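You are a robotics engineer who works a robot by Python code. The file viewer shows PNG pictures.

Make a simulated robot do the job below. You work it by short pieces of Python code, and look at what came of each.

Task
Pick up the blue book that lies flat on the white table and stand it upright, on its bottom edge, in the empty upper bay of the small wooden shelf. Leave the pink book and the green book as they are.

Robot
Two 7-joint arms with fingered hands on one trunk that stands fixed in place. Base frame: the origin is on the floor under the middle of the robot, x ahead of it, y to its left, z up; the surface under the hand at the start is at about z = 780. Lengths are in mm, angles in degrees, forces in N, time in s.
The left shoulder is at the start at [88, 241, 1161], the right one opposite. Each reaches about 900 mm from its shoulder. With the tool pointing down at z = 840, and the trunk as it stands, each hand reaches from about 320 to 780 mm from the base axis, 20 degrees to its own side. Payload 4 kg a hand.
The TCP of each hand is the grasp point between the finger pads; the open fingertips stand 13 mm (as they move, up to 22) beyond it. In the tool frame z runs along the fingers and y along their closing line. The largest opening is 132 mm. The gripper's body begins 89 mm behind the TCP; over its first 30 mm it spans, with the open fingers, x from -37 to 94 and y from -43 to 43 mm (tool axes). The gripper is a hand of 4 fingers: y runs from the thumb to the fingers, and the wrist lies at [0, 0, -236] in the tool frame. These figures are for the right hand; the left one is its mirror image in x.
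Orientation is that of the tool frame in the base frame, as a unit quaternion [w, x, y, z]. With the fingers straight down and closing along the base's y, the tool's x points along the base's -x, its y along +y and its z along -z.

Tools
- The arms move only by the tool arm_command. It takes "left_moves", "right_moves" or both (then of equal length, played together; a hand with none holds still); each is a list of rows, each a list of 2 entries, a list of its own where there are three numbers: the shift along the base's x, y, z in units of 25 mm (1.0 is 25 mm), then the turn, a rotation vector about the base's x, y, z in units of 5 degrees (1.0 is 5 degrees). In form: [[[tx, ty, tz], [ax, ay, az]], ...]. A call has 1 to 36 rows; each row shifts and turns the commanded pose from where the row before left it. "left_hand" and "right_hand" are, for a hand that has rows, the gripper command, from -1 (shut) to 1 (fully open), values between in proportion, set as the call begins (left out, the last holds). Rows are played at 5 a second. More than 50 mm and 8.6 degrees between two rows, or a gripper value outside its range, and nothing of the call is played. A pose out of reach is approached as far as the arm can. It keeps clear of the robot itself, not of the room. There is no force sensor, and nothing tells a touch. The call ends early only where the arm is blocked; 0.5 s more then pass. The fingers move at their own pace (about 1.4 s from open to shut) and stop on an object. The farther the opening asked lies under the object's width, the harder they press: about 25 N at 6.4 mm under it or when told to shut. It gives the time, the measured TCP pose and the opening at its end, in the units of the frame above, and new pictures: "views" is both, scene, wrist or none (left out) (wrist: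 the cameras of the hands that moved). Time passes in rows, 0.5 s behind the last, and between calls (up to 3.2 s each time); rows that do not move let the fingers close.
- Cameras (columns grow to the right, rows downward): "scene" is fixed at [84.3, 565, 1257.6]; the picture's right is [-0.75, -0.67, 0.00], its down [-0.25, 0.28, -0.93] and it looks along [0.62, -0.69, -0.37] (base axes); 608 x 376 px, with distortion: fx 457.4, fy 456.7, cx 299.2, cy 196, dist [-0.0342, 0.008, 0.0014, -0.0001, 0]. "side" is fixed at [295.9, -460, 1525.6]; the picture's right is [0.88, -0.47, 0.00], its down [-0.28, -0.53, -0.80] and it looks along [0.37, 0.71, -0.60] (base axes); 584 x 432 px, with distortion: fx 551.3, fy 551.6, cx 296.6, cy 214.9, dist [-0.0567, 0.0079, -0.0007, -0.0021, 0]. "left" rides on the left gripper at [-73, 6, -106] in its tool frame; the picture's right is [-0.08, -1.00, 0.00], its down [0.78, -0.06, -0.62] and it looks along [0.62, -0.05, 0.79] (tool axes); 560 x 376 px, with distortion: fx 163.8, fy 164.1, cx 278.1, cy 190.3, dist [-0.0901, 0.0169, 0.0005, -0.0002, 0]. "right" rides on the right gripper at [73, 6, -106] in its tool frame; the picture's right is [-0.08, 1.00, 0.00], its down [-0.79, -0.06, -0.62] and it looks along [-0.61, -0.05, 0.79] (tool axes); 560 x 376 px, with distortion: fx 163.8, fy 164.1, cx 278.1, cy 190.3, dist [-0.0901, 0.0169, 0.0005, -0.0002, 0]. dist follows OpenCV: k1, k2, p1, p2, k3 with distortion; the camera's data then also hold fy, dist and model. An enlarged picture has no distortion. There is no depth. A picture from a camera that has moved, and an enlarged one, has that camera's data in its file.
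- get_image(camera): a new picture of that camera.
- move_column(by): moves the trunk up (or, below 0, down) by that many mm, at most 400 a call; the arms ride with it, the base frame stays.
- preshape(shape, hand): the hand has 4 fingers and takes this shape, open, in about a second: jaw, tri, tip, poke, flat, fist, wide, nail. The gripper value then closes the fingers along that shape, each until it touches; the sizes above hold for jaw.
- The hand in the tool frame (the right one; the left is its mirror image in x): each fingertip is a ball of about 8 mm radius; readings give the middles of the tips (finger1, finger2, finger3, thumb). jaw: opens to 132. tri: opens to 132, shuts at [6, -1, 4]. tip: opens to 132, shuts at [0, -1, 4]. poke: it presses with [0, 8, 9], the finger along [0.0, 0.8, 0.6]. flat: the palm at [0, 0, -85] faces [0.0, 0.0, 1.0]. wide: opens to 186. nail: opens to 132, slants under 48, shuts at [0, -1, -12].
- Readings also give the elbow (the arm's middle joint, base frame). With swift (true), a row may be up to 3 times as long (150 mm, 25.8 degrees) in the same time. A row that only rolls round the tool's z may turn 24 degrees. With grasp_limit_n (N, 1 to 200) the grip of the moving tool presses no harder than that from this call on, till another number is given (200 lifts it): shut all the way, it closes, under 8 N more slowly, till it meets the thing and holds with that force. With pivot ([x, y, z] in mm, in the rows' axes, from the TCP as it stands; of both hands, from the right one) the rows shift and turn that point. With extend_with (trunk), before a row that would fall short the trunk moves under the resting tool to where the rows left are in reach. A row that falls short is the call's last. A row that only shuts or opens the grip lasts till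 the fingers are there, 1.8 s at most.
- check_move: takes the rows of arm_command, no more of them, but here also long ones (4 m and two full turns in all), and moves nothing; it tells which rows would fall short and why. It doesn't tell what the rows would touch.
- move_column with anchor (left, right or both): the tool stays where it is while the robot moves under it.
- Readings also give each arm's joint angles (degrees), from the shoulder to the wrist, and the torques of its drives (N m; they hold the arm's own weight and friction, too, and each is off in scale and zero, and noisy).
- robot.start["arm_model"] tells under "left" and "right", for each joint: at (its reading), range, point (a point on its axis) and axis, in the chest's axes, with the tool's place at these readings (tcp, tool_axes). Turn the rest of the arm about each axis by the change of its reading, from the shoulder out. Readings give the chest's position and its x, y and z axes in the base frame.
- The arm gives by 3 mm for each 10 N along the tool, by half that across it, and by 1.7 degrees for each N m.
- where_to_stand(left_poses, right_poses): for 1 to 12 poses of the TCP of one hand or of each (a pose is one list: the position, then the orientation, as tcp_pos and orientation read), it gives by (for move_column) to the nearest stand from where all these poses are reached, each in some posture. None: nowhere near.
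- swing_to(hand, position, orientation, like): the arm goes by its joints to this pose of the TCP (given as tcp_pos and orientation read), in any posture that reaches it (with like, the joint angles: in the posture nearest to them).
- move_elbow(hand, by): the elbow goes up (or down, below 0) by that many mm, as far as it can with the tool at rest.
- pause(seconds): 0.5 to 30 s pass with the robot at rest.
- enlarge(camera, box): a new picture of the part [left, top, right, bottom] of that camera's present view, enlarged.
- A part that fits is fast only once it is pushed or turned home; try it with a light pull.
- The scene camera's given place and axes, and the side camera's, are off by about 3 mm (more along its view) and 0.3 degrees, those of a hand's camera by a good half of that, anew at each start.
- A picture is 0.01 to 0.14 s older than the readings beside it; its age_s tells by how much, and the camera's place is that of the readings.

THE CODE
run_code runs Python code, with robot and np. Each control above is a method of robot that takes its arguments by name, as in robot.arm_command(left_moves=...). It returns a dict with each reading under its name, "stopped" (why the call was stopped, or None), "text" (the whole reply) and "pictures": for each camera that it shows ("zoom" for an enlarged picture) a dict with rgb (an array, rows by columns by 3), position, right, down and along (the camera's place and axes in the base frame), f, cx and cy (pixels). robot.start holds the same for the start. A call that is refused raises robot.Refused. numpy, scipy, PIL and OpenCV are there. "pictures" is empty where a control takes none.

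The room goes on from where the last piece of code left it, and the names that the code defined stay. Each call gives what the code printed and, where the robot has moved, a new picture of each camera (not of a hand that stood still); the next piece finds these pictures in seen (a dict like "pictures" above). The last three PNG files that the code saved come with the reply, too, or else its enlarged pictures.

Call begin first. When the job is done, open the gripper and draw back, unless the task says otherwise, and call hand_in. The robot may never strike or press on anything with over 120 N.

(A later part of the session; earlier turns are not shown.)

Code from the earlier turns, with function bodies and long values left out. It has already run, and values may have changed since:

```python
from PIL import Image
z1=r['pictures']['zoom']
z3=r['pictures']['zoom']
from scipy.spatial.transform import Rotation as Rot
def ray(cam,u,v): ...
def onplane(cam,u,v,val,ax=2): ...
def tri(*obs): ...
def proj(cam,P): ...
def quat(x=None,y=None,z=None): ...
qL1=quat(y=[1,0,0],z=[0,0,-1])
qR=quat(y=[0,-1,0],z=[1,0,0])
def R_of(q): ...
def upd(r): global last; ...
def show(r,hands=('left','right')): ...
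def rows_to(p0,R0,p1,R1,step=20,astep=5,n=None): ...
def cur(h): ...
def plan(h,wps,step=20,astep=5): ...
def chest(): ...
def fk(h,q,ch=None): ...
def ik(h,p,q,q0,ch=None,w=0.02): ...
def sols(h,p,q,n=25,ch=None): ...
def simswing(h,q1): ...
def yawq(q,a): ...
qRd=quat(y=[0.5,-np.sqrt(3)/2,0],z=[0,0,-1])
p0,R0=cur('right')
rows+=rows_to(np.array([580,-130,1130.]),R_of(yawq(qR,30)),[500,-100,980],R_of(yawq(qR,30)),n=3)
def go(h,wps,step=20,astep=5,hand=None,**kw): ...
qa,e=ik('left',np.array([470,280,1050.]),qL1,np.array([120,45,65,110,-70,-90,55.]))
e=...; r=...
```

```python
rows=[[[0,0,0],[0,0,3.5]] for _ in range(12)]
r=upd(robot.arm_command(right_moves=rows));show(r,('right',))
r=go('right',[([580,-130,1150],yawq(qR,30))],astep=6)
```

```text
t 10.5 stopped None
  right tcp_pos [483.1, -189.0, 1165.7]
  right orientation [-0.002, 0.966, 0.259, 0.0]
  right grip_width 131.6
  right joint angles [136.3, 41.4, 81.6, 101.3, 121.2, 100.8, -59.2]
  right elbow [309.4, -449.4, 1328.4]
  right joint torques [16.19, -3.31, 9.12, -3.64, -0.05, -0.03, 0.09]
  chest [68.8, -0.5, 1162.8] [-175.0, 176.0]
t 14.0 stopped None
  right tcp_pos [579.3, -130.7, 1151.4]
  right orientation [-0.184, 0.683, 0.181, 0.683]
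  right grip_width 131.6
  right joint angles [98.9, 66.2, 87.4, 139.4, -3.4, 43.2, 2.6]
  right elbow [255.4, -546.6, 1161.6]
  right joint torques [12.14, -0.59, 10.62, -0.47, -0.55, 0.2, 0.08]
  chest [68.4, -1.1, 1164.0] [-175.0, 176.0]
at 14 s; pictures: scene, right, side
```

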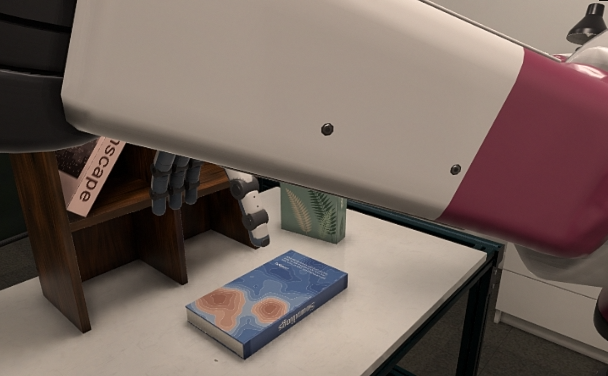

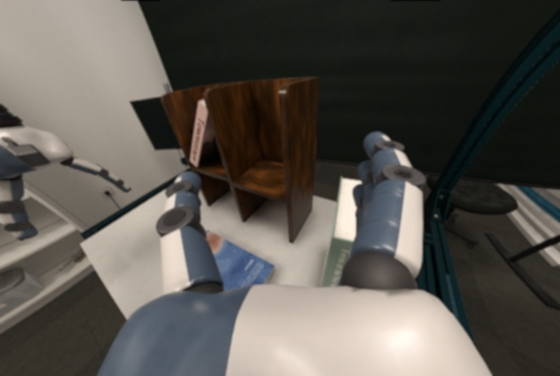

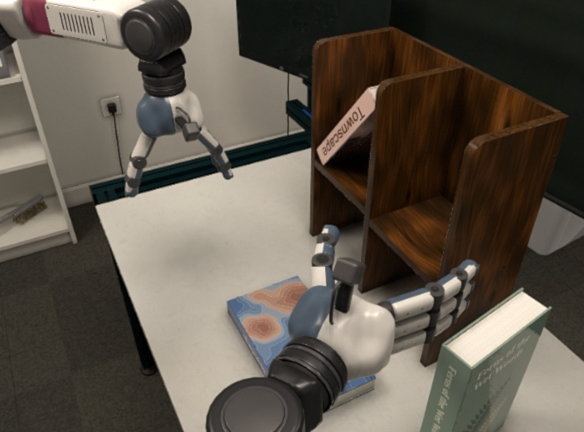

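```python
r=go('right',[([520,-150,1090],yawq(qR,52)),([470,-200,950],yawq(qR,50))],hand=0.0)
r=upd(robot.preshape(shape='wide',hand='left'));print(r['left_fingertips'],r['left_grip_width'])
r=go('left',[([581,83,900],qL1)])
print(r['left_fingertips'])
```

```text
t 17.4 stopped None
  right tcp_pos [469.4, -199.6, 950.1]
  right orientation [-0.298, 0.639, 0.301, 0.642]
  right grip_width 65.2
  right joint angles [36.6, 84.2, 110.6, 128.7, -119.8, 27.4, 87.0]
  right elbow [129.3, -580.8, 1106.9]
  right joint torques [7.22, 9.96, 9.04, 2.62, -0.05, 1.44, 0.04]
  chest [69.5, -0.2, 1161.8] [-175.0, 176.0]
[[-23.0, 102.0, -11.9], [0.3, 101.6, -11.9], [23.0, 102.2, -12.1], [-0.5, -101.1, -15.2]] 185.2
t 21.6 stopped None
  left tcp_pos [581.6, 82.5, 902.0]
  left orientation [0.0, 0.71, 0.704, 0.002]
  left grip_width 185.9
  left joint angles [113.0, 20.7, 65.5, 88.2, -75.5, -71.7, 61.9]
  left elbow [413.2, 335.8, 1230.3]
  left joint torques [13.6, 0.43, 7.53, -1.24, -0.16, 0.09, 0.03]
  chest [67.8, 0.2, 1162.5] [-175.0, 176.0]
[[-22.6, 102.2, -12.7], [-0.6, 102.4, -13.5], [23.6, 102.1, -13.4], [-0.7, -101.3, -16.3]]
at 22 s; pictures: scene, right, left, side
```

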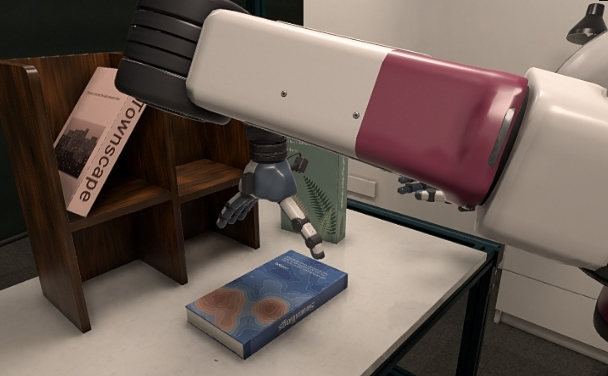

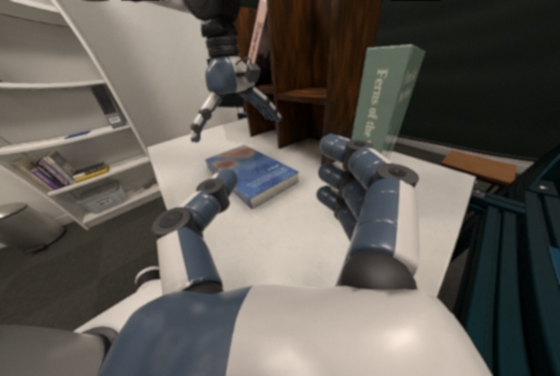

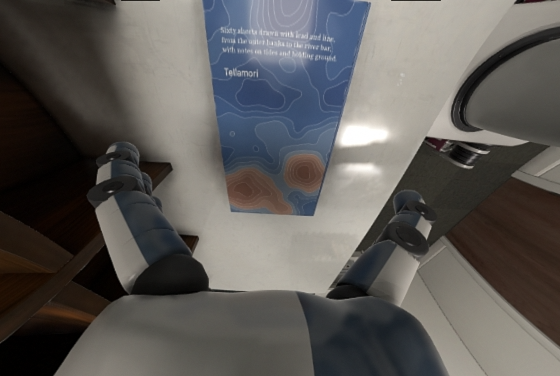

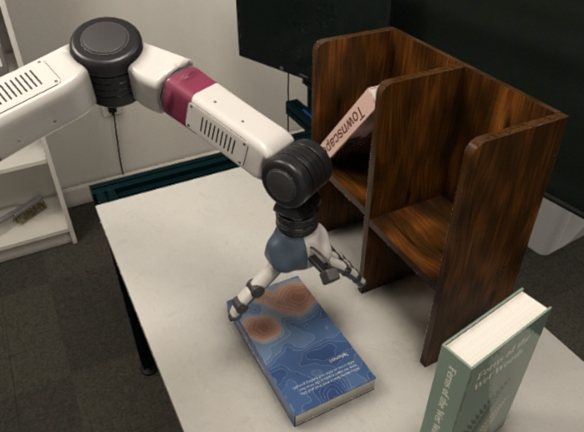

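```python
L=seen['left']
for uv in [(230,212),(314,215),(370,3),(203,0)]:
    print(onplane(L,*uv,807))
print(tri((L,230,212),(z1,77,205)),tri((L,314,215),(z1,233,306),(z3,70,83)),tri((L,370,2),(z1,512,117),(z3,250,390)))
Z=[[0,0,0],[0,0,0]]
for g in (0.7,0.55,0.4,1.0):
    r=upd(robot.arm_command(left_moves=[Z],left_hand=g));print(g,r['left_grip_width'],r['left_fingertips'])
r=robot.enlarge(camera='left',box=[150,0,420,230]); z8=r['pictures']['zoom']
Image.fromarray(z8['rgb']).save('z8.png')
```

```text
[655.8 219.8 807. ]
[507.9 216.1 807. ]
[510.  -46.7 807. ]
[654.3 -38.1 807. ]
(array([653. , 216.1, 807.9]), [2.7, 2.7]) (array([508.8, 213.9, 807.5]), [1.2, 1.0, 1.3]) (array([510.1, -47.9, 806.6]), [0.5, 0.4, 0.5])
0.7 157.3 [[-23.5, 86.7, -2.4], [-0.1, 87.1, -2.5], [22.3, 87.0, -2.9], [-0.1, -88.8, -5.2]]
0.55 146.7 [[-22.9, 79.7, 1.4], [0.5, 80.2, 2.7], [22.5, 80.1, 1.9], [-0.3, -80.7, -0.7]]
0.4 130.1 [[-23.2, 72.4, 6.4], [0.5, 72.3, 6.4], [22.4, 71.7, 5.9], [-0.2, -73.9, 4.1]]
1.0 185.7 [[-23.4, 101.7, -11.6], [0.3, 103.3, -13.1], [23.4, 103.5, -13.9], [0.1, -101.8, -15.8]]
at 27 s; pictures: scene, side, z8.png
```

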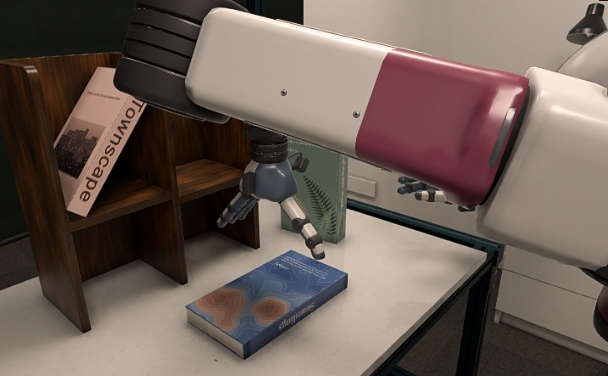

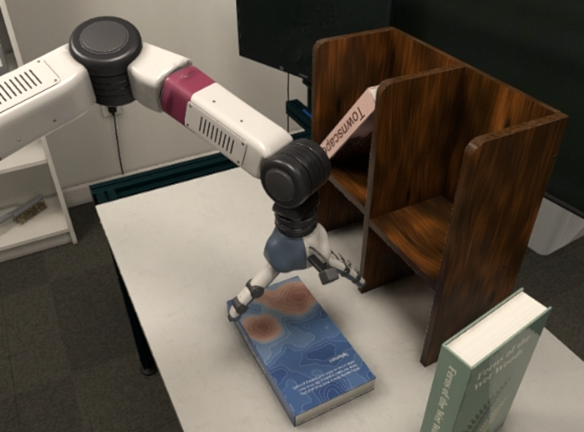

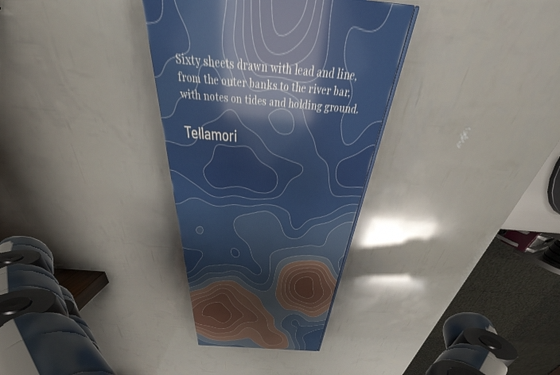

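```python
qL1b=yawq(qL1,0.35)
r=go('left',[([581.7,83.5,830],qL1b)],hand=0.9)
r=go('left',[([581.7,83.5,792],qL1b)],step=8)
print(r['left_fingertips'])
r=robot.enlarge(camera='scene',box=[170,200,370,370]); Image.fromarray(r['pictures']['zoom']['rgb']).save('a.png')
r=robot.enlarge(camera='side',box=[200,240,410,432]); Image.fromarray(r['pictures']['zoom']['rgb']).save('b.png')
```

```text
t 28.0 stopped None
  left tcp_pos [579.9, 82.2, 829.0]
  left orientation [-0.001, 0.704, 0.71, -0.003]
  left grip_width 176.3
  left joint angles [106.2, 18.8, 62.0, 85.3, -79.4, -65.5, 62.9]
  left elbow [419.8, 325.5, 1190.3]
  left joint torques [13.22, -0.02, 7.39, -1.15, -0.12, 0.1, -0.12]
  chest [68.2, 0.1, 1164.1] [-175.0, 176.0]
t 29.5 stopped None
  left tcp_pos [583.3, 85.0, 792.1]
  left orientation [0.003, 0.704, 0.71, 0.001]
  left grip_width 176.8
  left joint angles [102.8, 17.9, 60.4, 83.1, -82.0, -62.3, 62.8]
  left elbow [421.9, 321.0, 1169.6]
  left joint torques [13.97, 0.34, 7.27, -0.38, -0.12, 0.13, 0.04]
  chest [68.6, 0.1, 1162.9] [-175.0, 176.0]
[[-23.0, 95.7, -9.5], [0.0, 96.9, -9.1], [23.2, 97.0, -8.3], [-0.1, -98.6, -12.1]]
at 30 s; pictures: scene, left, side, a.png, b.png
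```

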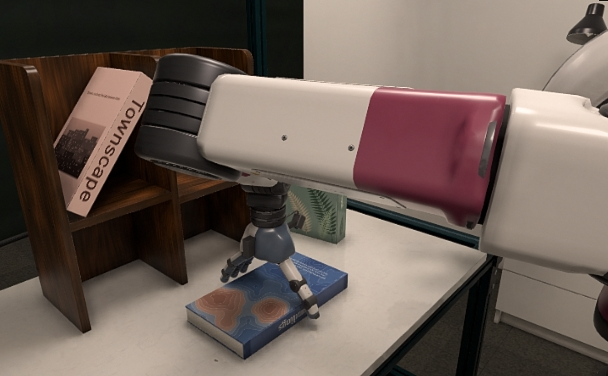

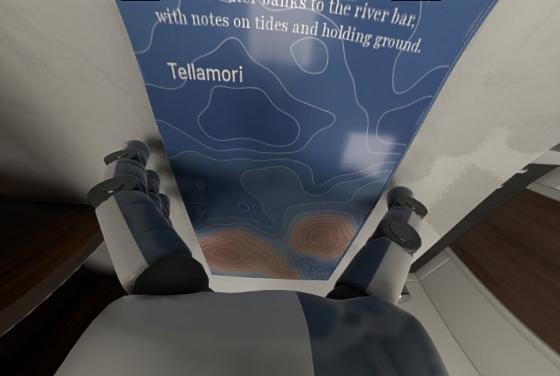

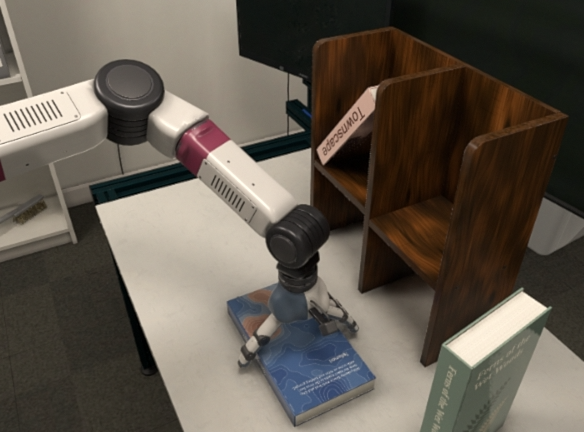

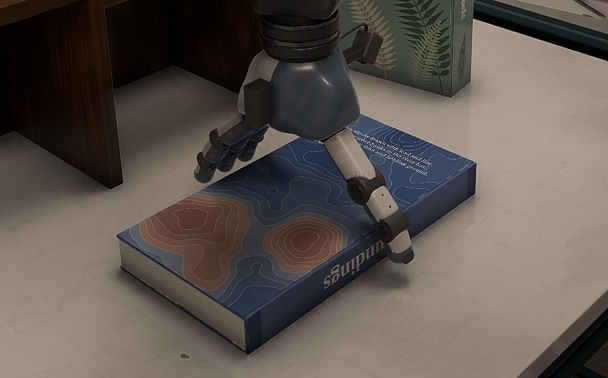

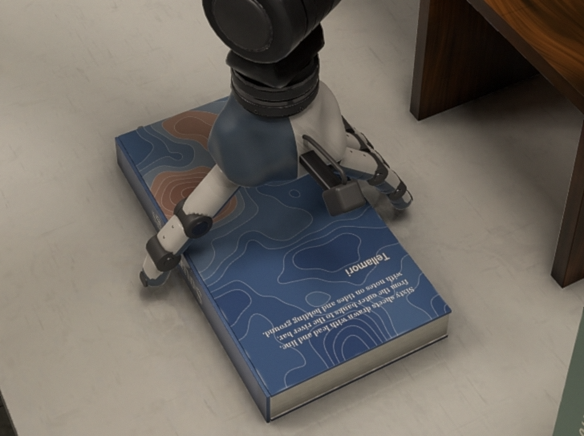

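```python
def rel(h,d=(0,0,0),rv=(0,0,0),n=1,hand=None,extra=0,**kw):
    rows=[[[float(a)/n/25 for a in d],[float(a)/n/5 for a in rv]] for _ in range(n)]+[Z]*extra
    a={h+'_moves':rows}
    if hand is not None: a[h+'_hand']=hand
    r=upd(robot.arm_command(**a,**kw))
    if r['stopped'] or 'short' in r['text']: print(r['text'])
    show(r,(h,)); print('  tips',r[h+'_fingertips'])
    return r
def zoom(cam,box,name,gain=1.0):
    z=robot.enlarge(camera=cam,box=box)['pictures']['zoom']
    Image.fromarray(np.clip(z['rgb'].astype(float)*gain,0,255).astype(np.uint8)).save(name); return z
r=rel('left',(-1.5,-1.5,0),hand=0.68,extra=2)
r=rel('left',hand=-1,extra=5)
za=zoom('scene',[200,220,350,350],'a.png',1.5); zb=zoom('side',[220,270,380,390],'b.png',1.3)
```

```text
t 30.6 stopped None
  left tcp_pos [582.0, 83.2, 792.2]
  left orientation [0.003, 0.704, 0.71, 0.001]
  left grip_width 161.6
  left joint angles [102.9, 17.8, 60.3, 83.5, -82.1, -62.2, 63.3]
  left elbow [422.3, 319.1, 1170.2]
  left joint torques [13.78, 0.39, 7.4, -0.94, -0.11, 0.06, -0.04]
  chest [68.6, 0.0, 1162.9] [-175.0, 176.0]
  tips [[-22.7, 86.6, -2.4], [-0.3, 83.9, -0.8], [23.1, 84.2, -1.3], [0.0, -87.4, -4.1]]
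t 32.0 stopped None
  left tcp_pos [582.1, 83.2, 792.5]
  left orientation [0.003, 0.703, 0.711, 0.002]
  left grip_width 158.3
  left joint angles [103.0, 17.8, 60.3, 83.6, -82.1, -62.2, 63.3]
  left elbow [422.3, 319.1, 1170.2]
  left joint torques [13.32, -0.14, 6.97, -0.64, -0.01, 0.0, -0.03]
  chest [68.5, 0.0, 1162.9] [-175.0, 176.0]
  tips [[-24.0, 83.4, -1.3], [-0.5, 81.7, -0.5], [23.4, 82.9, 0.3], [0.5, -85.5, -3.3]]
at 32 s; pictures: scene, left, side, a.png, b.png
```

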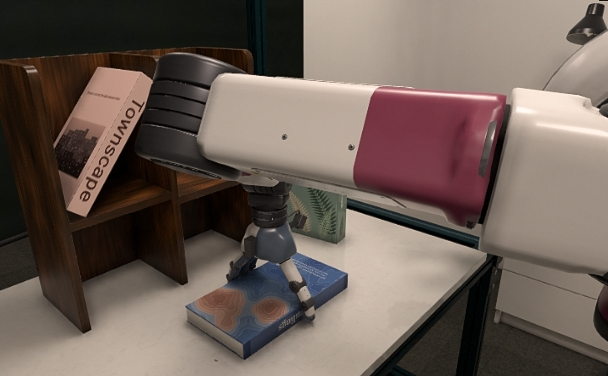

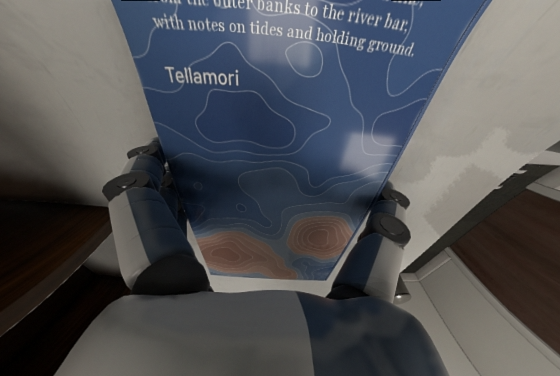

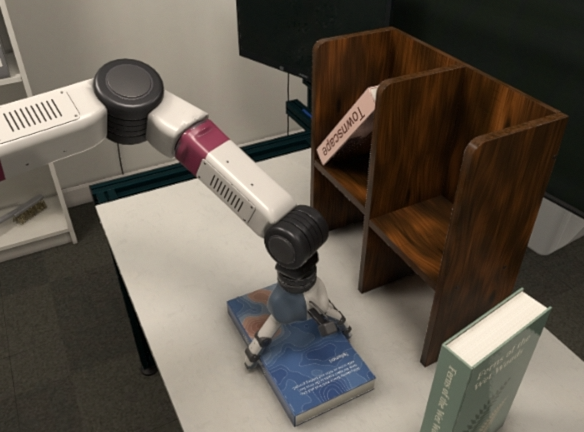

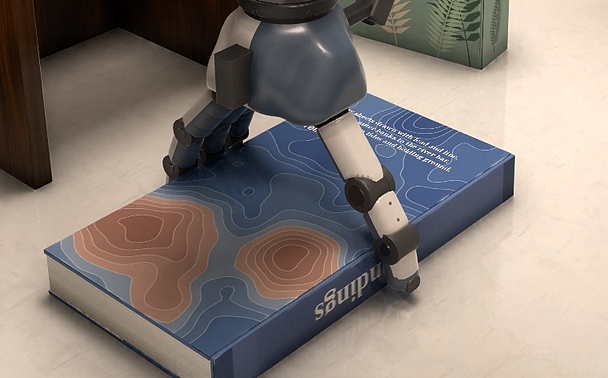

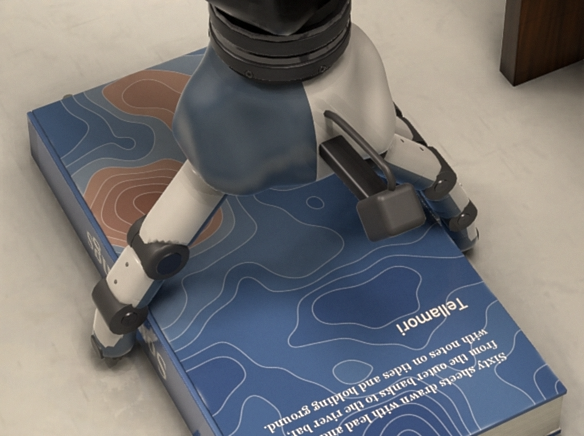

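```python
r=rel('left',(0,0,12),n=4,extra=3)
za=zoom('scene',[170,220,370,370],'a.png',1.5); zb=zoom('side',[210,260,410,432],'b.png',1.3)
```

```text
t 33.9 stopped None
  left tcp_pos [581.1, 84.5, 804.6]
  left orientation [0.003, 0.704, 0.71, 0.0]
  left grip_width 142.8
  left joint angles [104.5, 18.3, 60.6, 84.5, -81.1, -63.0, 63.3]
  left elbow [423.8, 326.7, 1180.4]
  left joint torques [12.33, -0.35, 6.81, -0.44, 0.13, -0.17, -0.08]
  chest [68.5, -0.1, 1163.0] [-175.0, 176.0]
  tips [[-23.5, 76.5, 2.9], [0.3, 75.8, 3.6], [22.6, 76.0, 2.6], [0.4, -83.6, -0.8]]
at 34 s; pictures: scene, left, side, a.png, b.png
```

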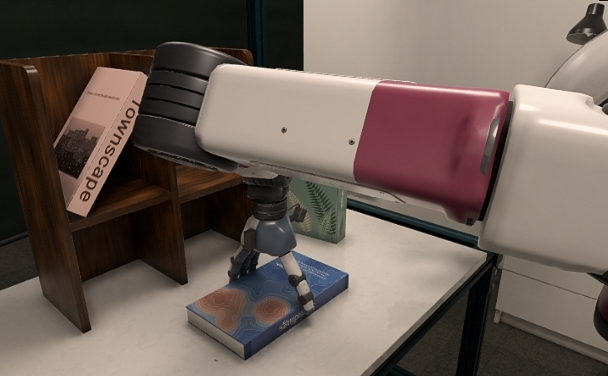

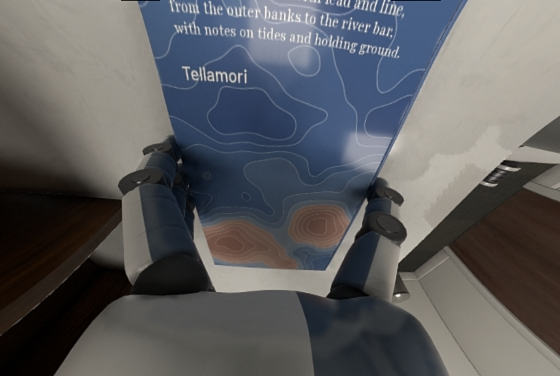

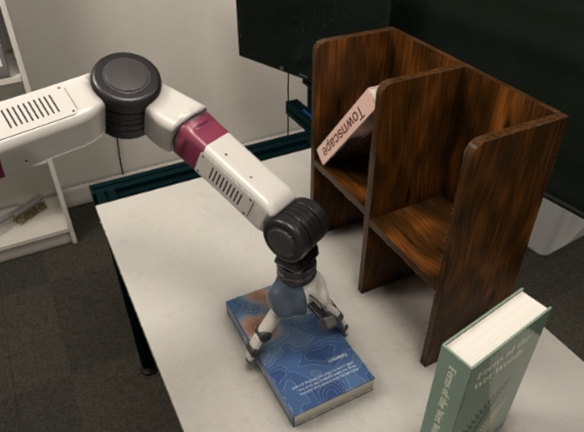

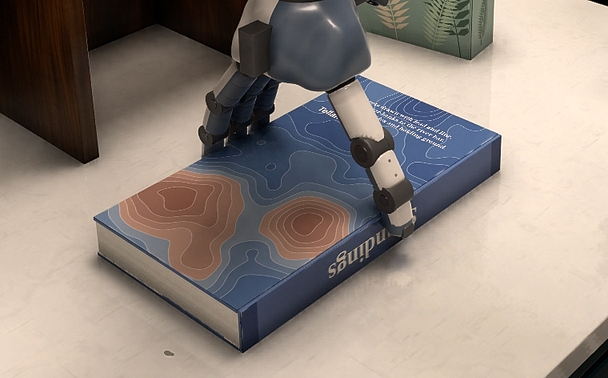

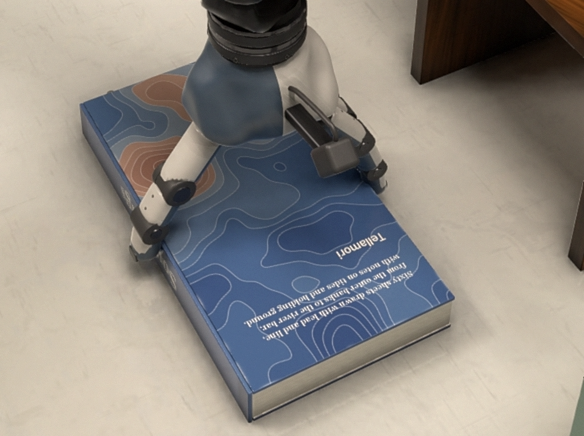

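```python
r=rel('left',hand=0.8,extra=2)
def qq(R): v=R.as_quat(); return [float(v[3]),float(v[0]),float(v[1]),float(v[2])]
qE_R=quat(y=[0,0,-1],z=[1,0,0]); qE_L=quat(y=[0,0,1],z=[1,0,0])
def arc(y,qE,angs=(0,20,45,70,90)):
    piv=np.array([448,y,777.5]); p=np.array([342,y,792.5]); out=[]
    for a in angs:
        Ry=Rot.from_euler('y',a,degrees=True)
        out.append([float(v) for v in piv+Ry.apply(p-piv)]+qq(Ry*R_of(qE)))
    return out
for y in (-50,-100,-150,-200):
    print('R',y,robot.where_to_stand(right_poses=[[280,y,792.5]+qE_R]+arc(y,qE_R))['text'],robot.where_to_stand(left_poses=[[375,y,795]+qL1])['text'])
for y in (83,130,180,240,300):
    print('L',y,robot.where_to_stand(left_poses=[[280,y,792.5]+qE_L]+arc(y,qE_L))['text'],robot.where_to_stand(left_poses=[[375,y,795]+qL1])['text'])
```

```text
t 35.5 stopped None
  left tcp_pos [581.1, 83.5, 805.4]
  left orientation [0.003, 0.704, 0.71, 0.0]
  left grip_width 169.3
  left joint angles [104.4, 18.3, 60.5, 84.6, -81.2, -62.9, 63.4]
  left elbow [423.8, 326.7, 1180.4]
  left joint torques [13.76, 0.12, 7.35, -0.75, -0.04, 0.03, -0.02]
  chest [68.6, 0.0, 1162.9] [-175.0, 176.0]
  tips [[-22.6, 90.8, -5.9], [0.1, 90.5, -5.5], [22.7, 90.8, -6.0], [-0.1, -93.5, -8.4]]
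R -50 by: None by: 0.0
R -100 by: None by: 0.0
R -150 by: 100.0 by: 0.0
R -200 by: 100.0 by: None
L 83 by: None by: 0.0
L 130 by: 100.0 by: 0.0
L 180 by: 100.0 by: 0.0
L 240 by: 100.0 by: 0.0
L 300 by: 100.0 by: 0.0
at 36 s; pictures: scene, left, side
```

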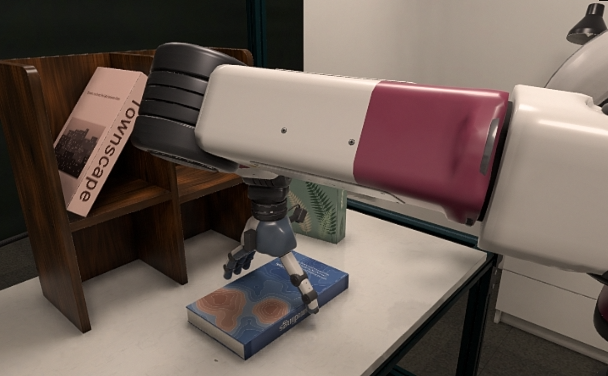

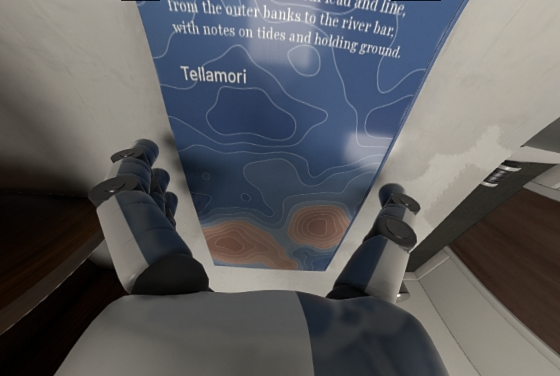

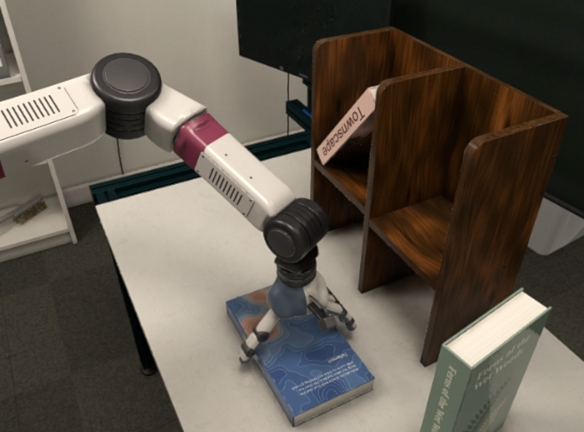

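```python
r=upd(robot.move_column(by=130));show(r);print(r['chest axes'])
qF=quat(y=[0,1,0],z=[1,0,0])
qD=quat(y=[0,1,0],z=[0,0,-1])
def seq(y):
    A=arc(y,qE_L)
    w=[([581,83,795],qL1),([378,y,795],qL1),([378,y,900],qL1),([270,y,800],qE_L),([342,y,792.5],qE_L)]
    w+=[(a[:3],a[3:]) for a in A[1:]]
    w+=[([463,y,850],qL1),([500,y,980],qL1),([520,y-50,1000],qD),([620,52,1120],qF),([826,52,1100],qF),([826,52,1086],qF),([680,52,1086],qF)]
    return w
for y in (160,200,240):
    print(y,robot.check_move(left_moves=plan('left',seq(y),step=1000,astep=1000))['text'])
```

```text
t 37.7 stopped None
  left tcp_pos [580.6, 82.5, 934.6]
  left orientation [0.002, 0.704, 0.71, 0.0]
  left grip_width 169.5
  left joint angles [110.2, -2.7, 24.7, 73.3, -33.4, -43.3, 37.5]
  left elbow [381.1, 207.8, 1386.0]
  left joint torques [14.73, 1.38, 3.16, -3.75, -0.08, -0.02, 0.07]
  right tcp_pos [472.6, -200.1, 1078.7]
  right orientation [-0.296, 0.64, 0.299, 0.642]
  right grip_width 65.3
  right joint angles [92.8, 76.1, 43.9, 122.8, -107.7, 36.2, 82.4]
  right elbow [157.2, -569.4, 1272.2]
  right joint torques [9.13, -0.81, 9.34, 1.84, -0.09, 1.34, -0.05]
  chest [31.2, 0.2, 1292.9] [-305.0, 46.0]
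[[1.0, 0.0, -0.0029], [0.0, 1.0, -0.0001], [0.0029, 0.0001, 1.0]]
160 left hand would fall short: row 4, 5, 6, 7, 9, 12, 13, 14, 15, 16 (row 4: joint 5, 7 at its end (1 is at the shoulder); short by 81.0 mm and 49.0 degrees; another posture of the arm reaches the last pose; with extend_with the robot looks for a place from which the rows are in reach)
left fingertips at the last pose, as now bent (base frame): [[674.0, 144.0, 1109.0], [675.0, 143.0, 1086.0], [674.0, 143.0, 1063.0], [673.0, -41.0, 1086.0]]
200 left hand would fall short: row 4, 5, 6, 13, 14, 15, 16 (row 4: the arm would meet the robot's body; short by 52.0 mm and 32.0 degrees; another posture of the arm reaches the last pose; with extend_with the robot looks for a place from which the rows are in reach)
left fingertips at the last pose, as now bent (base frame): [[674.0, 144.0, 1109.0], [675.0, 143.0, 1086.0], [674.0, 143.0, 1063.0], [673.0, -41.0, 1086.0]]
240 left hand would fall short: row 4, 5, 6 (row 4: the arm would meet the robot's body; short by 53.0 mm and 33.0 degrees; another posture of the arm reaches the last pose; with extend_with the robot looks for a place from which the rows are in reach)
left fingertips at the last pose, as now bent (base frame): [[674.0, 144.0, 1109.0], [675.0, 143.0, 1086.0], [674.0, 143.0, 1063.0], [673.0, -41.0, 1086.0]]
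at 38 s; pictures: scene, right, left, side
```

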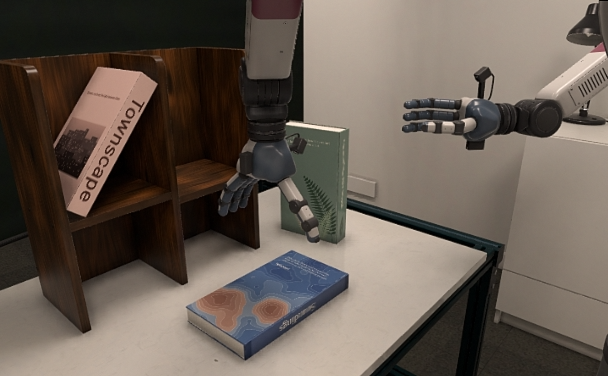

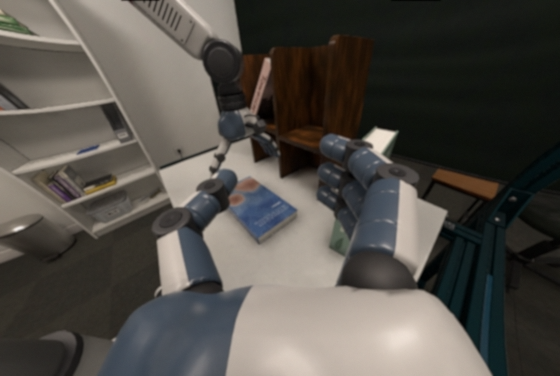

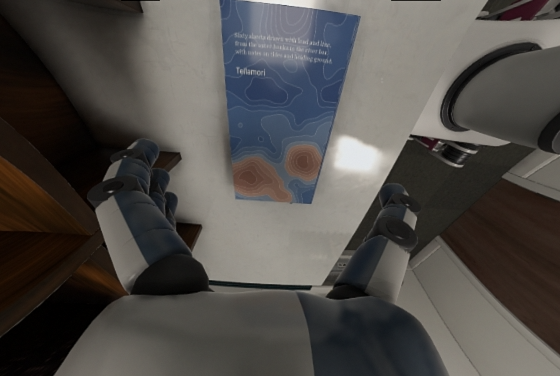

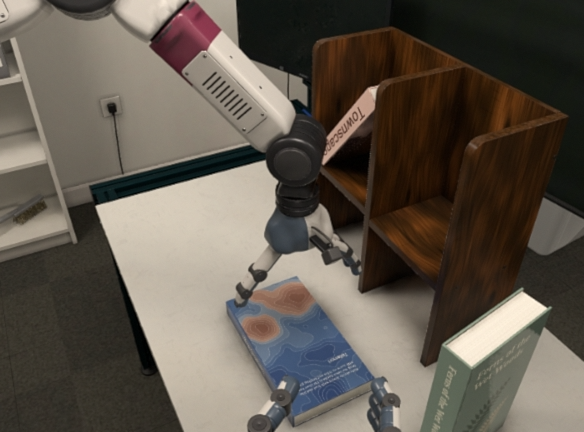

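```python
y=240
for p in [[270,y,792.5]+qE_L]+arc(y,qE_L,(0,45,90))+[[826,52,1086]+qF]:
    print(np.round(p[:3]));a=sols('left',p[:3],p[3:],n=16)
```

```text
[270. 240. 792.]
[  23.   38.   54.   93.  108. -112.  134.] elbow [ 143.  432. 1021.]
[  16.   41.   64.   93.  102. -106.  133.] elbow [ 114.  445. 1022.]
[ -5.  44.  95.  93.  86. -89. 132.] elbow [  29.  457. 1025.]
[ 23.  38.  54.  93. -72. 112. -46.] elbow [ 144.  432. 1021.]
[ 14.  42.  68.  93. -80. 104. -48.] elbow [ 103.  449. 1023.]
[  0.  44.  87.  93. -90.  93. -49.] elbow [  51.  457. 1024.]
[ -6.  44.  96.  93. -95.  88. -48.] elbow [  24.  457. 1025.]
[ -15.   42.  108.   93. -101.   81.  -48.] elbow [  -9.  452. 1027.]
[ 165.  138.  -70.   93. -101.   81.  -47.] elbow [ -12.  451. 1027.]
[342. 240. 792.]
[160. 144. -50.  92.  73. -63. 134.] elbow [ -31.  424. 1013.]
[  6.  44.  90.  92.  95. -86. 132.] elbow [  80.  456. 1025.]
[ 167.  140.  -61.   92. -100.   70.  -48.] elbow [   2.  441. 1016.]
[ -8.  42. 110.  92. -95.  75. -48.] elbow [  25.  449. 1019.]
[ 25.  40.  63.  92. -72. 100. -45.] elbow [ 154.  443. 1033.]
[ 28.  39.  58.  92. -69. 103. -44.] elbow [ 168.  437. 1035.]
[ 36.  33.  44.  92. -59. 112. -40.] elbow [ 210.  412. 1039.]
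[ 36.  33.  44.  92. -59. 112. -40.] elbow [ 210.  412. 1039.]
[384. 240. 863.]
[ 16.  62. 108. 135. -13.  71. -94.] elbow [ 113.  529. 1114.]
[ 74.  52.  42. 135. -12.  78. -60.] elbow [ 261.  501. 1207.]
[ 77.  50.  37. 135. -11.  79. -56.] elbow [ 276.  491. 1217.]
[ 84.  42.  28. 135. -10.  81. -47.] elbow [ 311.  461. 1239.]
[ 93. -20. -10. 135.   5.  84.  21.] elbow [ 377.  129. 1282.]
[ 94. -19. -10. 135.   5.  84.  20.] elbow [ 378.  134. 1283.]
[463. 240. 884.]
[  42.   45.  124.  106. -122.  -95.   50.] elbow [ 238.  465. 1108.]
[  87.   47.   64.  106. -101.  -64.   62.] elbow [ 304.  474. 1266.]
[116. -15. -13. 106.  62. -21. -52.] elbow [ 364.  156. 1410.]
[118.  -4.  -3. 106.  22. -12. -20.] elbow [ 369.  219. 1423.]
[118.  -3.  -2. 106.  15. -12. -13.] elbow [ 370.  227. 1424.]
[118.  -0.   0. 106.  -0. -12.   0.] elbow [ 370.  241. 1424.]
[  58.   49.  102.  106.   67.   83. -124.] elbow [ 263.  483. 1168.]
[  69.   50.   88.  106.   71.   77. -122.] elbow [ 278.  485. 1203.]
[  82.   48.   71.  106.   77.   67. -119.] elbow [ 296.  479. 1247.]
[ 826   52 1086]
[ 46.  -3. 144.  58. 126. -33. 166.] elbow [ 313.  209. 1071.]
[ 46.  -3. 144.  58. 126. -33. 166.] elbow [ 313.  209. 1071.]
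[ 47.  -1. 140.  58. 128. -35. 168.] elbow [ 318.  218. 1076.]
[ 48.  -0. 139.  58. 128. -35. 169.] elbow [ 319.  220. 1078.]
[  77.    9.   75.   58.  161.  -55. -153.] elbow [ 383.  264. 1204.]
[ 63.   9. 104.  58. -34.  48.  10.] elbow [ 359.  265. 1140.]
[ 77.   8.  74.  58. -19.  55.  27.] elbow [ 384.  263. 1206.]
[96. -8. 24. 58. 11. 57. 60.] elbow [ 390.  181. 1298.]
at 38 s; pictures: none, as the robot has not moved
```

```python
L=seen['left']
for uv in [(234,199),(312,203),(360,16)]:
    print(onplane(L,*uv,807))
r=go('left',[([580,83,830],qL1b)],hand=0.85)
r=go('left',[([580,83,793],qL1b)],step=8)
r=rel('left',hand=0.68,extra=1)
r=rel('left',hand=-1,extra=2)
r=go('left',[([520,160,793],qL1b)],step=8)
print(r['left_fingertips'])
```

```text
[654.3 220.8 807. ]
[504.3 217.8 807. ]
[506.6 -46.4 807. ]
t 39.2 stopped None
  left tcp_pos [580.2, 83.6, 828.8]
  left orientation [0.001, 0.704, 0.71, 0.0]
  left grip_width 171.4
  left joint angles [95.8, -5.6, 21.1, 62.4, -34.0, -38.5, 36.0]
  left elbow [391.8, 197.2, 1296.2]
  left joint torques [14.78, 0.75, 2.26, -3.24, -0.13, 0.09, 0.06]
  chest [31.4, 0.1, 1293.1] [-305.0, 46.0]
t 40.6 stopped None
  left tcp_pos [580.5, 84.4, 793.4]
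  left orientation [-0.003, 0.703, 0.711, 0.001]
  left grip_width 171.4
  left joint angles [89.6, -6.7, 20.3, 55.5, -33.8, -39.3, 34.5]
  left elbow [391.0, 191.0, 1261.3]
  left joint torques [14.77, -0.31, 2.23, -3.45, -0.03, 0.13, 0.0]
  chest [31.4, 0.1, 1293.1] [-305.0, 46.0]
t 42.0 stopped None
  left tcp_pos [581.1, 83.3, 794.4]
  left orientation [-0.002, 0.703, 0.711, 0.0]
  left grip_width 154.7
  left joint angles [89.8, -6.7, 20.3, 55.7, -33.8, -39.2, 34.6]
  left elbow [390.4, 192.4, 1264.0]
  left joint torques [14.17, 0.02, 2.26, -3.71, -0.13, 0.11, 0.02]
  chest [31.5, 0.1, 1293.1] [-305.0, 46.0]
  tips [[-23.0, 85.0, -0.8], [-0.4, 84.6, -1.0], [23.6, 85.0, -1.6], [-0.5, -85.9, -2.8]]
t 43.2 stopped None
  left tcp_pos [581.5, 83.2, 794.9]
  left orientation [-0.001, 0.704, 0.71, 0.002]
  left grip_width 152.1
  left joint angles [90.0, -6.7, 20.2, 56.0, -33.9, -38.9, 34.8]
  left elbow [387.7, 189.2, 1264.0]
  left joint torques [13.22, -0.49, 1.88, -2.11, 0.04, -0.27, 0.06]
  chest [31.3, 0.1, 1293.1] [-305.0, 46.0]
  tips [[-22.5, 81.0, 0.7], [0.0, 81.2, 1.1], [23.6, 81.0, 0.8], [0.2, -83.7, -1.5]]
t 46.3 stopped None
  left tcp_pos [520.1, 159.2, 796.6]
  left orientation [-0.001, 0.707, 0.708, 0.002]
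  left grip_width 150.2
  left joint angles [99.0, -0.7, 13.2, 80.6, -36.6, -22.5, 37.3]
  left elbow [395.1, 232.0, 1316.7]
  left joint torques [10.46, 1.18, -0.18, -0.48, -0.11, -0.9, -0.05]
  chest [31.7, -1.0, 1293.7] [-305.0, 46.0]
[[-23.3, 79.0, 2.0], [0.2, 79.3, 2.3], [23.5, 79.0, 2.3], [-0.4, -83.0, -0.4]]
at 46 s; pictures: scene, right, left, side
```

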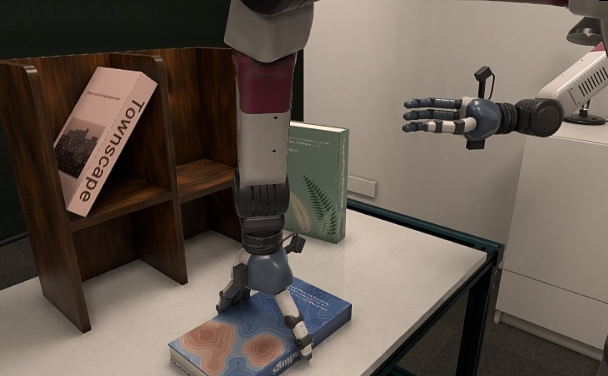

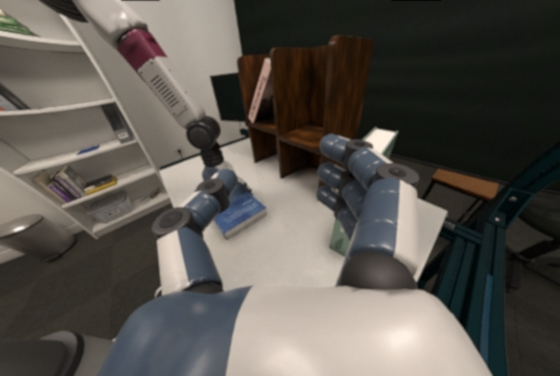

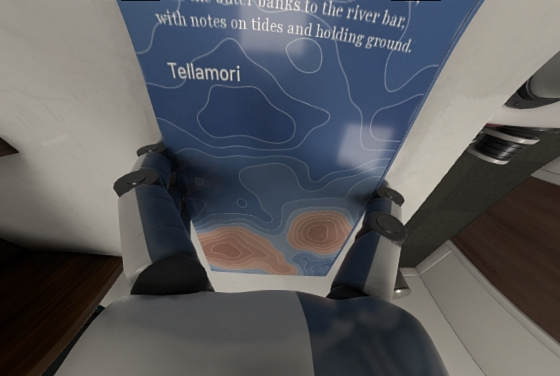

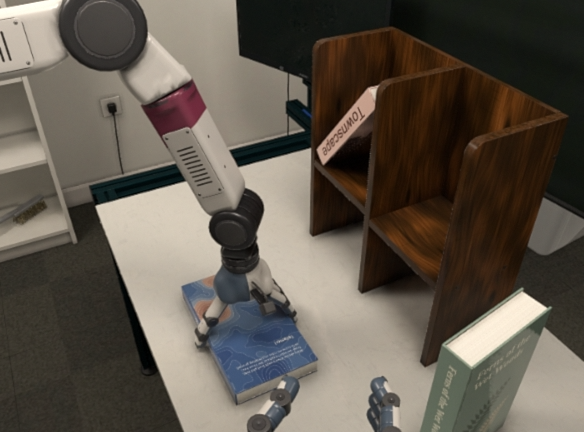

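```python
r=rel('left',(-80,70,0),n=13)
za=zoom('side',[90,190,330,400],'a.png',1.2)
zl=zoom('left',[200,0,560,330],'b.png',1.2)
```

```text
t 49.3 stopped None
  left tcp_pos [439.8, 227.8, 797.4]
  left orientation [-0.001, 0.707, 0.708, 0.002]
  left grip_width 149.3
  left joint angles [104.3, 0.4, 2.4, 100.8, -38.6, -4.3, 38.9]
  left elbow [392.6, 240.4, 1347.2]
  left joint torques [8.55, 0.82, -1.73, 1.81, -0.06, -1.05, -0.06]
  chest [31.7, -1.1, 1293.7] [-305.0, 46.0]
  tips [[-23.6, 78.2, 1.8], [0.2, 79.3, 2.3], [23.5, 79.0, 2.3], [-0.4, -83.0, -0.4]]
at 49 s; pictures: scene, left, side, a.png, b.png
```

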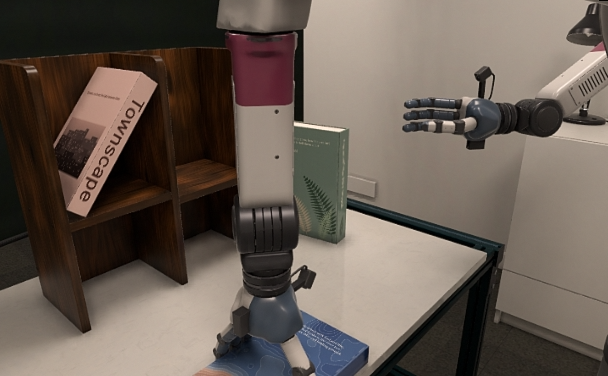

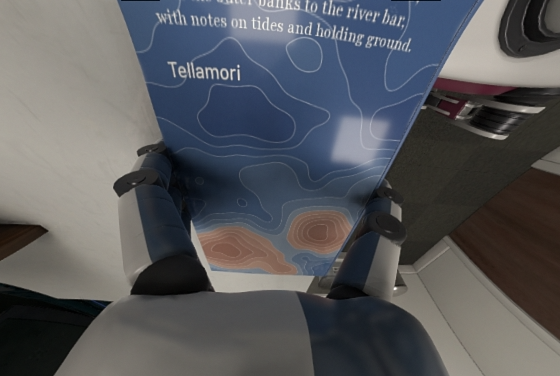

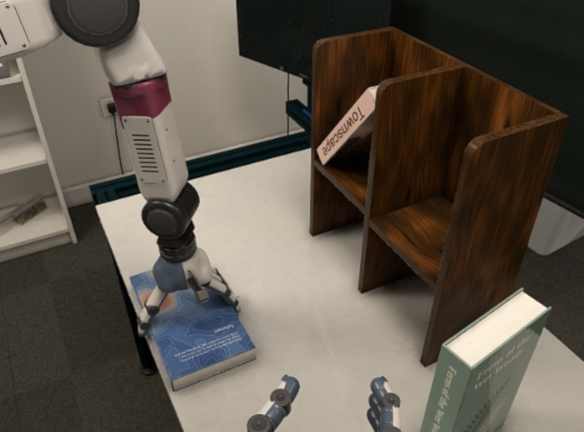

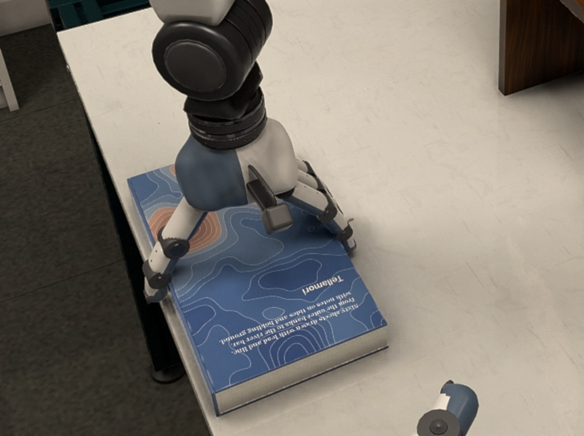

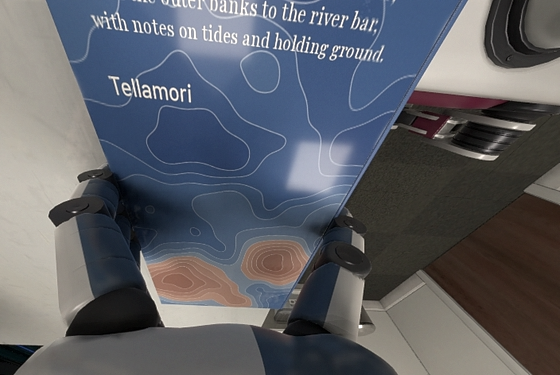

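```python
g=za['rgb'].astype(float).mean(2)
for v in (60,100,140,180,400,425):
    row=g[v,40:260]; d=np.diff(row); u=40+np.argmax(d)+0.5
    print(v,u,onplane(za,u,v,777))
for uv,zz in [((217,415),777),((388,347),777),((214,392),807),((387,322),807),((127,178),807)]:
    print(onplane(za,*uv,zz))
zb=zoom('scene',[330,240,520,376],'a.png',2.5)
zc=zoom('right',[150,140,330,290],'b.png',1.3)
```

```text
60 65.5 [361.3 610.  777. ]
100 81.5 [361.4 532.7 777. ]
140 96.5 [360.6 462.4 777. ]
180 111.5 [359.9 397.9 777. ]
400 199.5 [360.7 117.6 777. ]
425 208.5 [360.1  92.4 777. ]
[368.5  98.  777. ]
[511.8  95.4 777. ]
[369.8  96.2 807. ]
[512.6  96.1 807. ]
[370.6 359.5 807. ]
at 49 s; pictures: a.png, b.png
```

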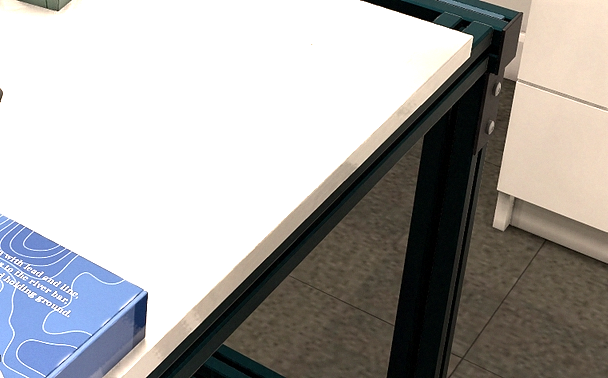

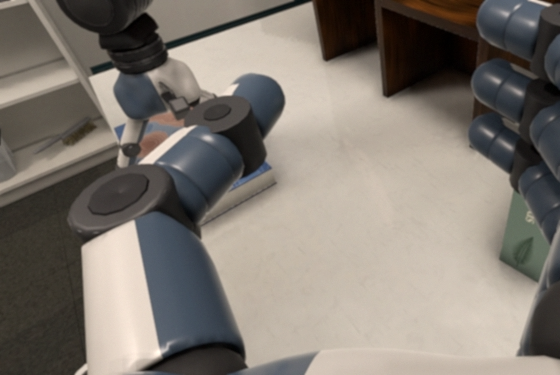

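```python
r=rel('left',hand=0.74,extra=2)
r=rel('left',(-62,0,0),n=12)
za=zoom('side',[60,200,300,420],'a.png',1.2)
```

```text
t 50.8 stopped None
  left tcp_pos [439.5, 230.6, 792.2]
  left orientation [-0.002, 0.707, 0.707, -0.002]
  left grip_width 164.0
  left joint angles [103.8, 1.1, 2.7, 100.4, -38.9, -4.5, 38.5]
  left elbow [388.8, 244.9, 1342.9]
  left joint torques [12.54, 0.59, 0.19, -0.86, -0.02, 0.04, 0.02]
  chest [32.1, -0.5, 1293.7] [-305.0, 46.0]
  tips [[-23.2, 88.9, -4.2], [-0.8, 89.4, -4.9], [22.9, 87.5, -4.7], [0.1, -90.9, -5.4]]
t 53.5 stopped None
  left tcp_pos [377.8, 229.4, 793.4]
  left orientation [-0.002, 0.707, 0.707, -0.002]
  left grip_width 163.7
  left joint angles [104.3, -7.2, -3.6, 112.1, -34.5, 9.5, 40.4]
  left elbow [389.4, 200.2, 1344.7]
  left joint torques [10.92, 0.2, -0.89, 1.05, 0.0, -0.06, -0.01]
  chest [32.1, -0.6, 1293.7] [-305.0, 46.0]
  tips [[-23.2, 88.9, -4.2], [-0.8, 89.4, -4.9], [23.4, 89.7, -4.7], [0.1, -90.9, -5.4]]
at 54 s; pictures: scene, right, left, side, a.png
```

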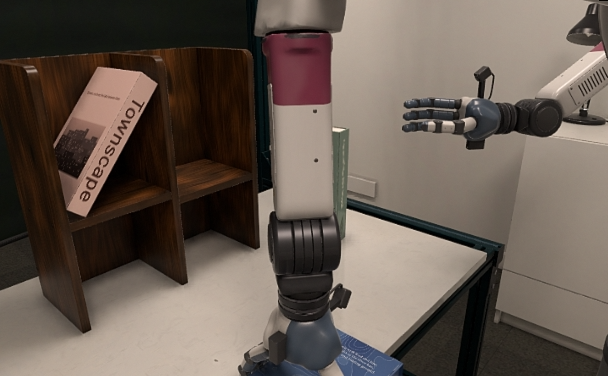

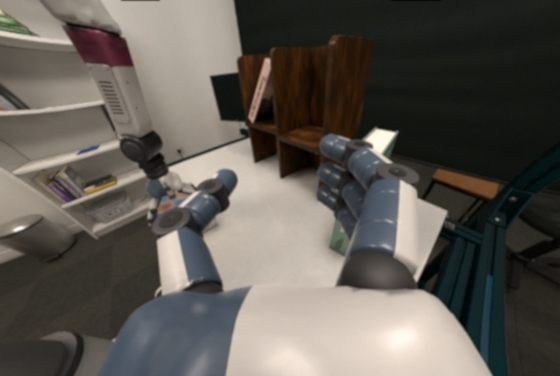

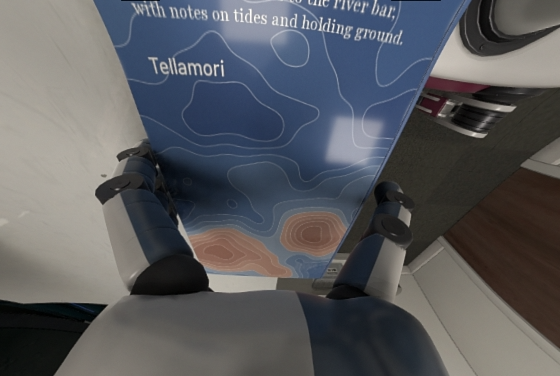

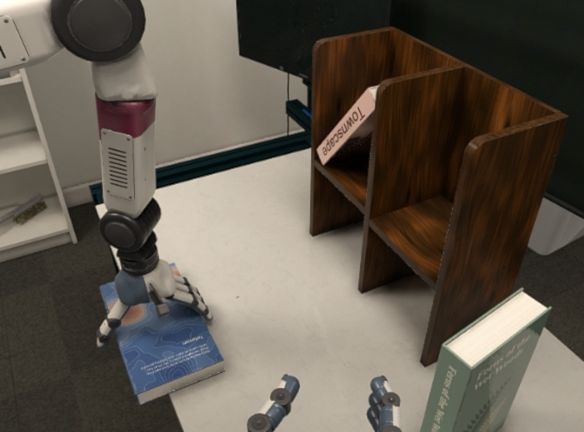

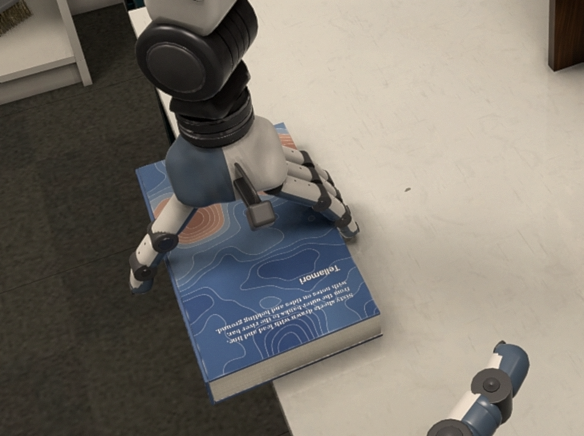

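```python
for uv,zz in [((213,403),777),((382,334),777),((208,382),807),((380,313),807),((136,169),807),((284,123),807),((273,383),777),((292,434),777)]:
    print(onplane(za,*uv,zz))
```

```text
[313.2  98.  777. ]
[456.1  97.  777. ]
[314.   95.7 807. ]
[456.   94.9 807. ]
[314.4 359.2 807. ]
[458.3 356.5 807. ]
[360.7  93.6 777. ]
[359.9  42.6 777. ]
at 54 s; pictures: none, as the robot has not moved
```

```python
r=rel('left',(-7,0,0),n=3)
r=rel('left',(3,0,0),n=1,hand=1.0,extra=2)
r=rel('left',(0,0,110),n=8)
L=seen['left']
za=zoom('side',[60,200,300,420],'a.png',1.2)
zl=zoom('left',[150,0,420,240],'b.png',1.2)
```

```text
t 54.5 stopped None
  left tcp_pos [370.3, 229.9, 793.1]
  left orientation [-0.002, 0.707, 0.707, -0.002]
  left grip_width 163.7
  left joint angles [103.5, -9.0, -5.0, 112.7, -37.4, 11.6, 44.6]
  left elbow [384.8, 189.7, 1344.5]
  left joint torques [10.94, 0.28, -1.3, 1.11, 0.04, -0.13, -0.06]
  chest [29.7, 0.5, 1296.2] [-305.0, 46.0]
  tips [[-23.2, 88.9, -4.2], [-0.8, 89.4, -4.9], [23.4, 89.7, -4.7], [0.1, -90.9, -5.4]]
t 55.2 stopped None
  left tcp_pos [372.2, 229.4, 792.9]
  left orientation [-0.002, 0.707, 0.707, -0.002]
  left grip_width 184.3
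  left joint angles [103.5, -8.8, -4.7, 112.4, -37.5, 11.0, 44.6]
  left elbow [386.6, 191.6, 1345.6]
  left joint torques [11.43, 0.53, -0.94, 0.5, -0.02, 0.08, -0.02]
  chest [29.7, 0.5, 1296.2] [-305.0, 46.0]
  tips [[-22.8, 100.1, -11.8], [0.5, 102.1, -11.5], [23.8, 103.2, -13.0], [0.2, -101.8, -15.7]]
t 57.2 stopped None
  left tcp_pos [373.1, 230.9, 903.5]
  left orientation [-0.002, 0.707, 0.707, -0.002]
  left grip_width 184.8
  left joint angles [123.3, -2.9, 0.2, 125.1, -39.8, 2.3, 42.4]
  left elbow [355.7, 222.5, 1461.9]
  left joint torques [10.48, 0.65, 0.06, -0.4, -0.09, -0.06, -0.1]
  chest [29.6, 0.5, 1296.2] [-305.0, 46.0]
  tips [[-22.8, 100.1, -11.8], [-0.2, 102.1, -13.5], [23.8, 103.2, -13.0], [0.2, -101.8, -15.7]]
at 57 s; pictures: scene, right, left, side, a.png, b.png
```

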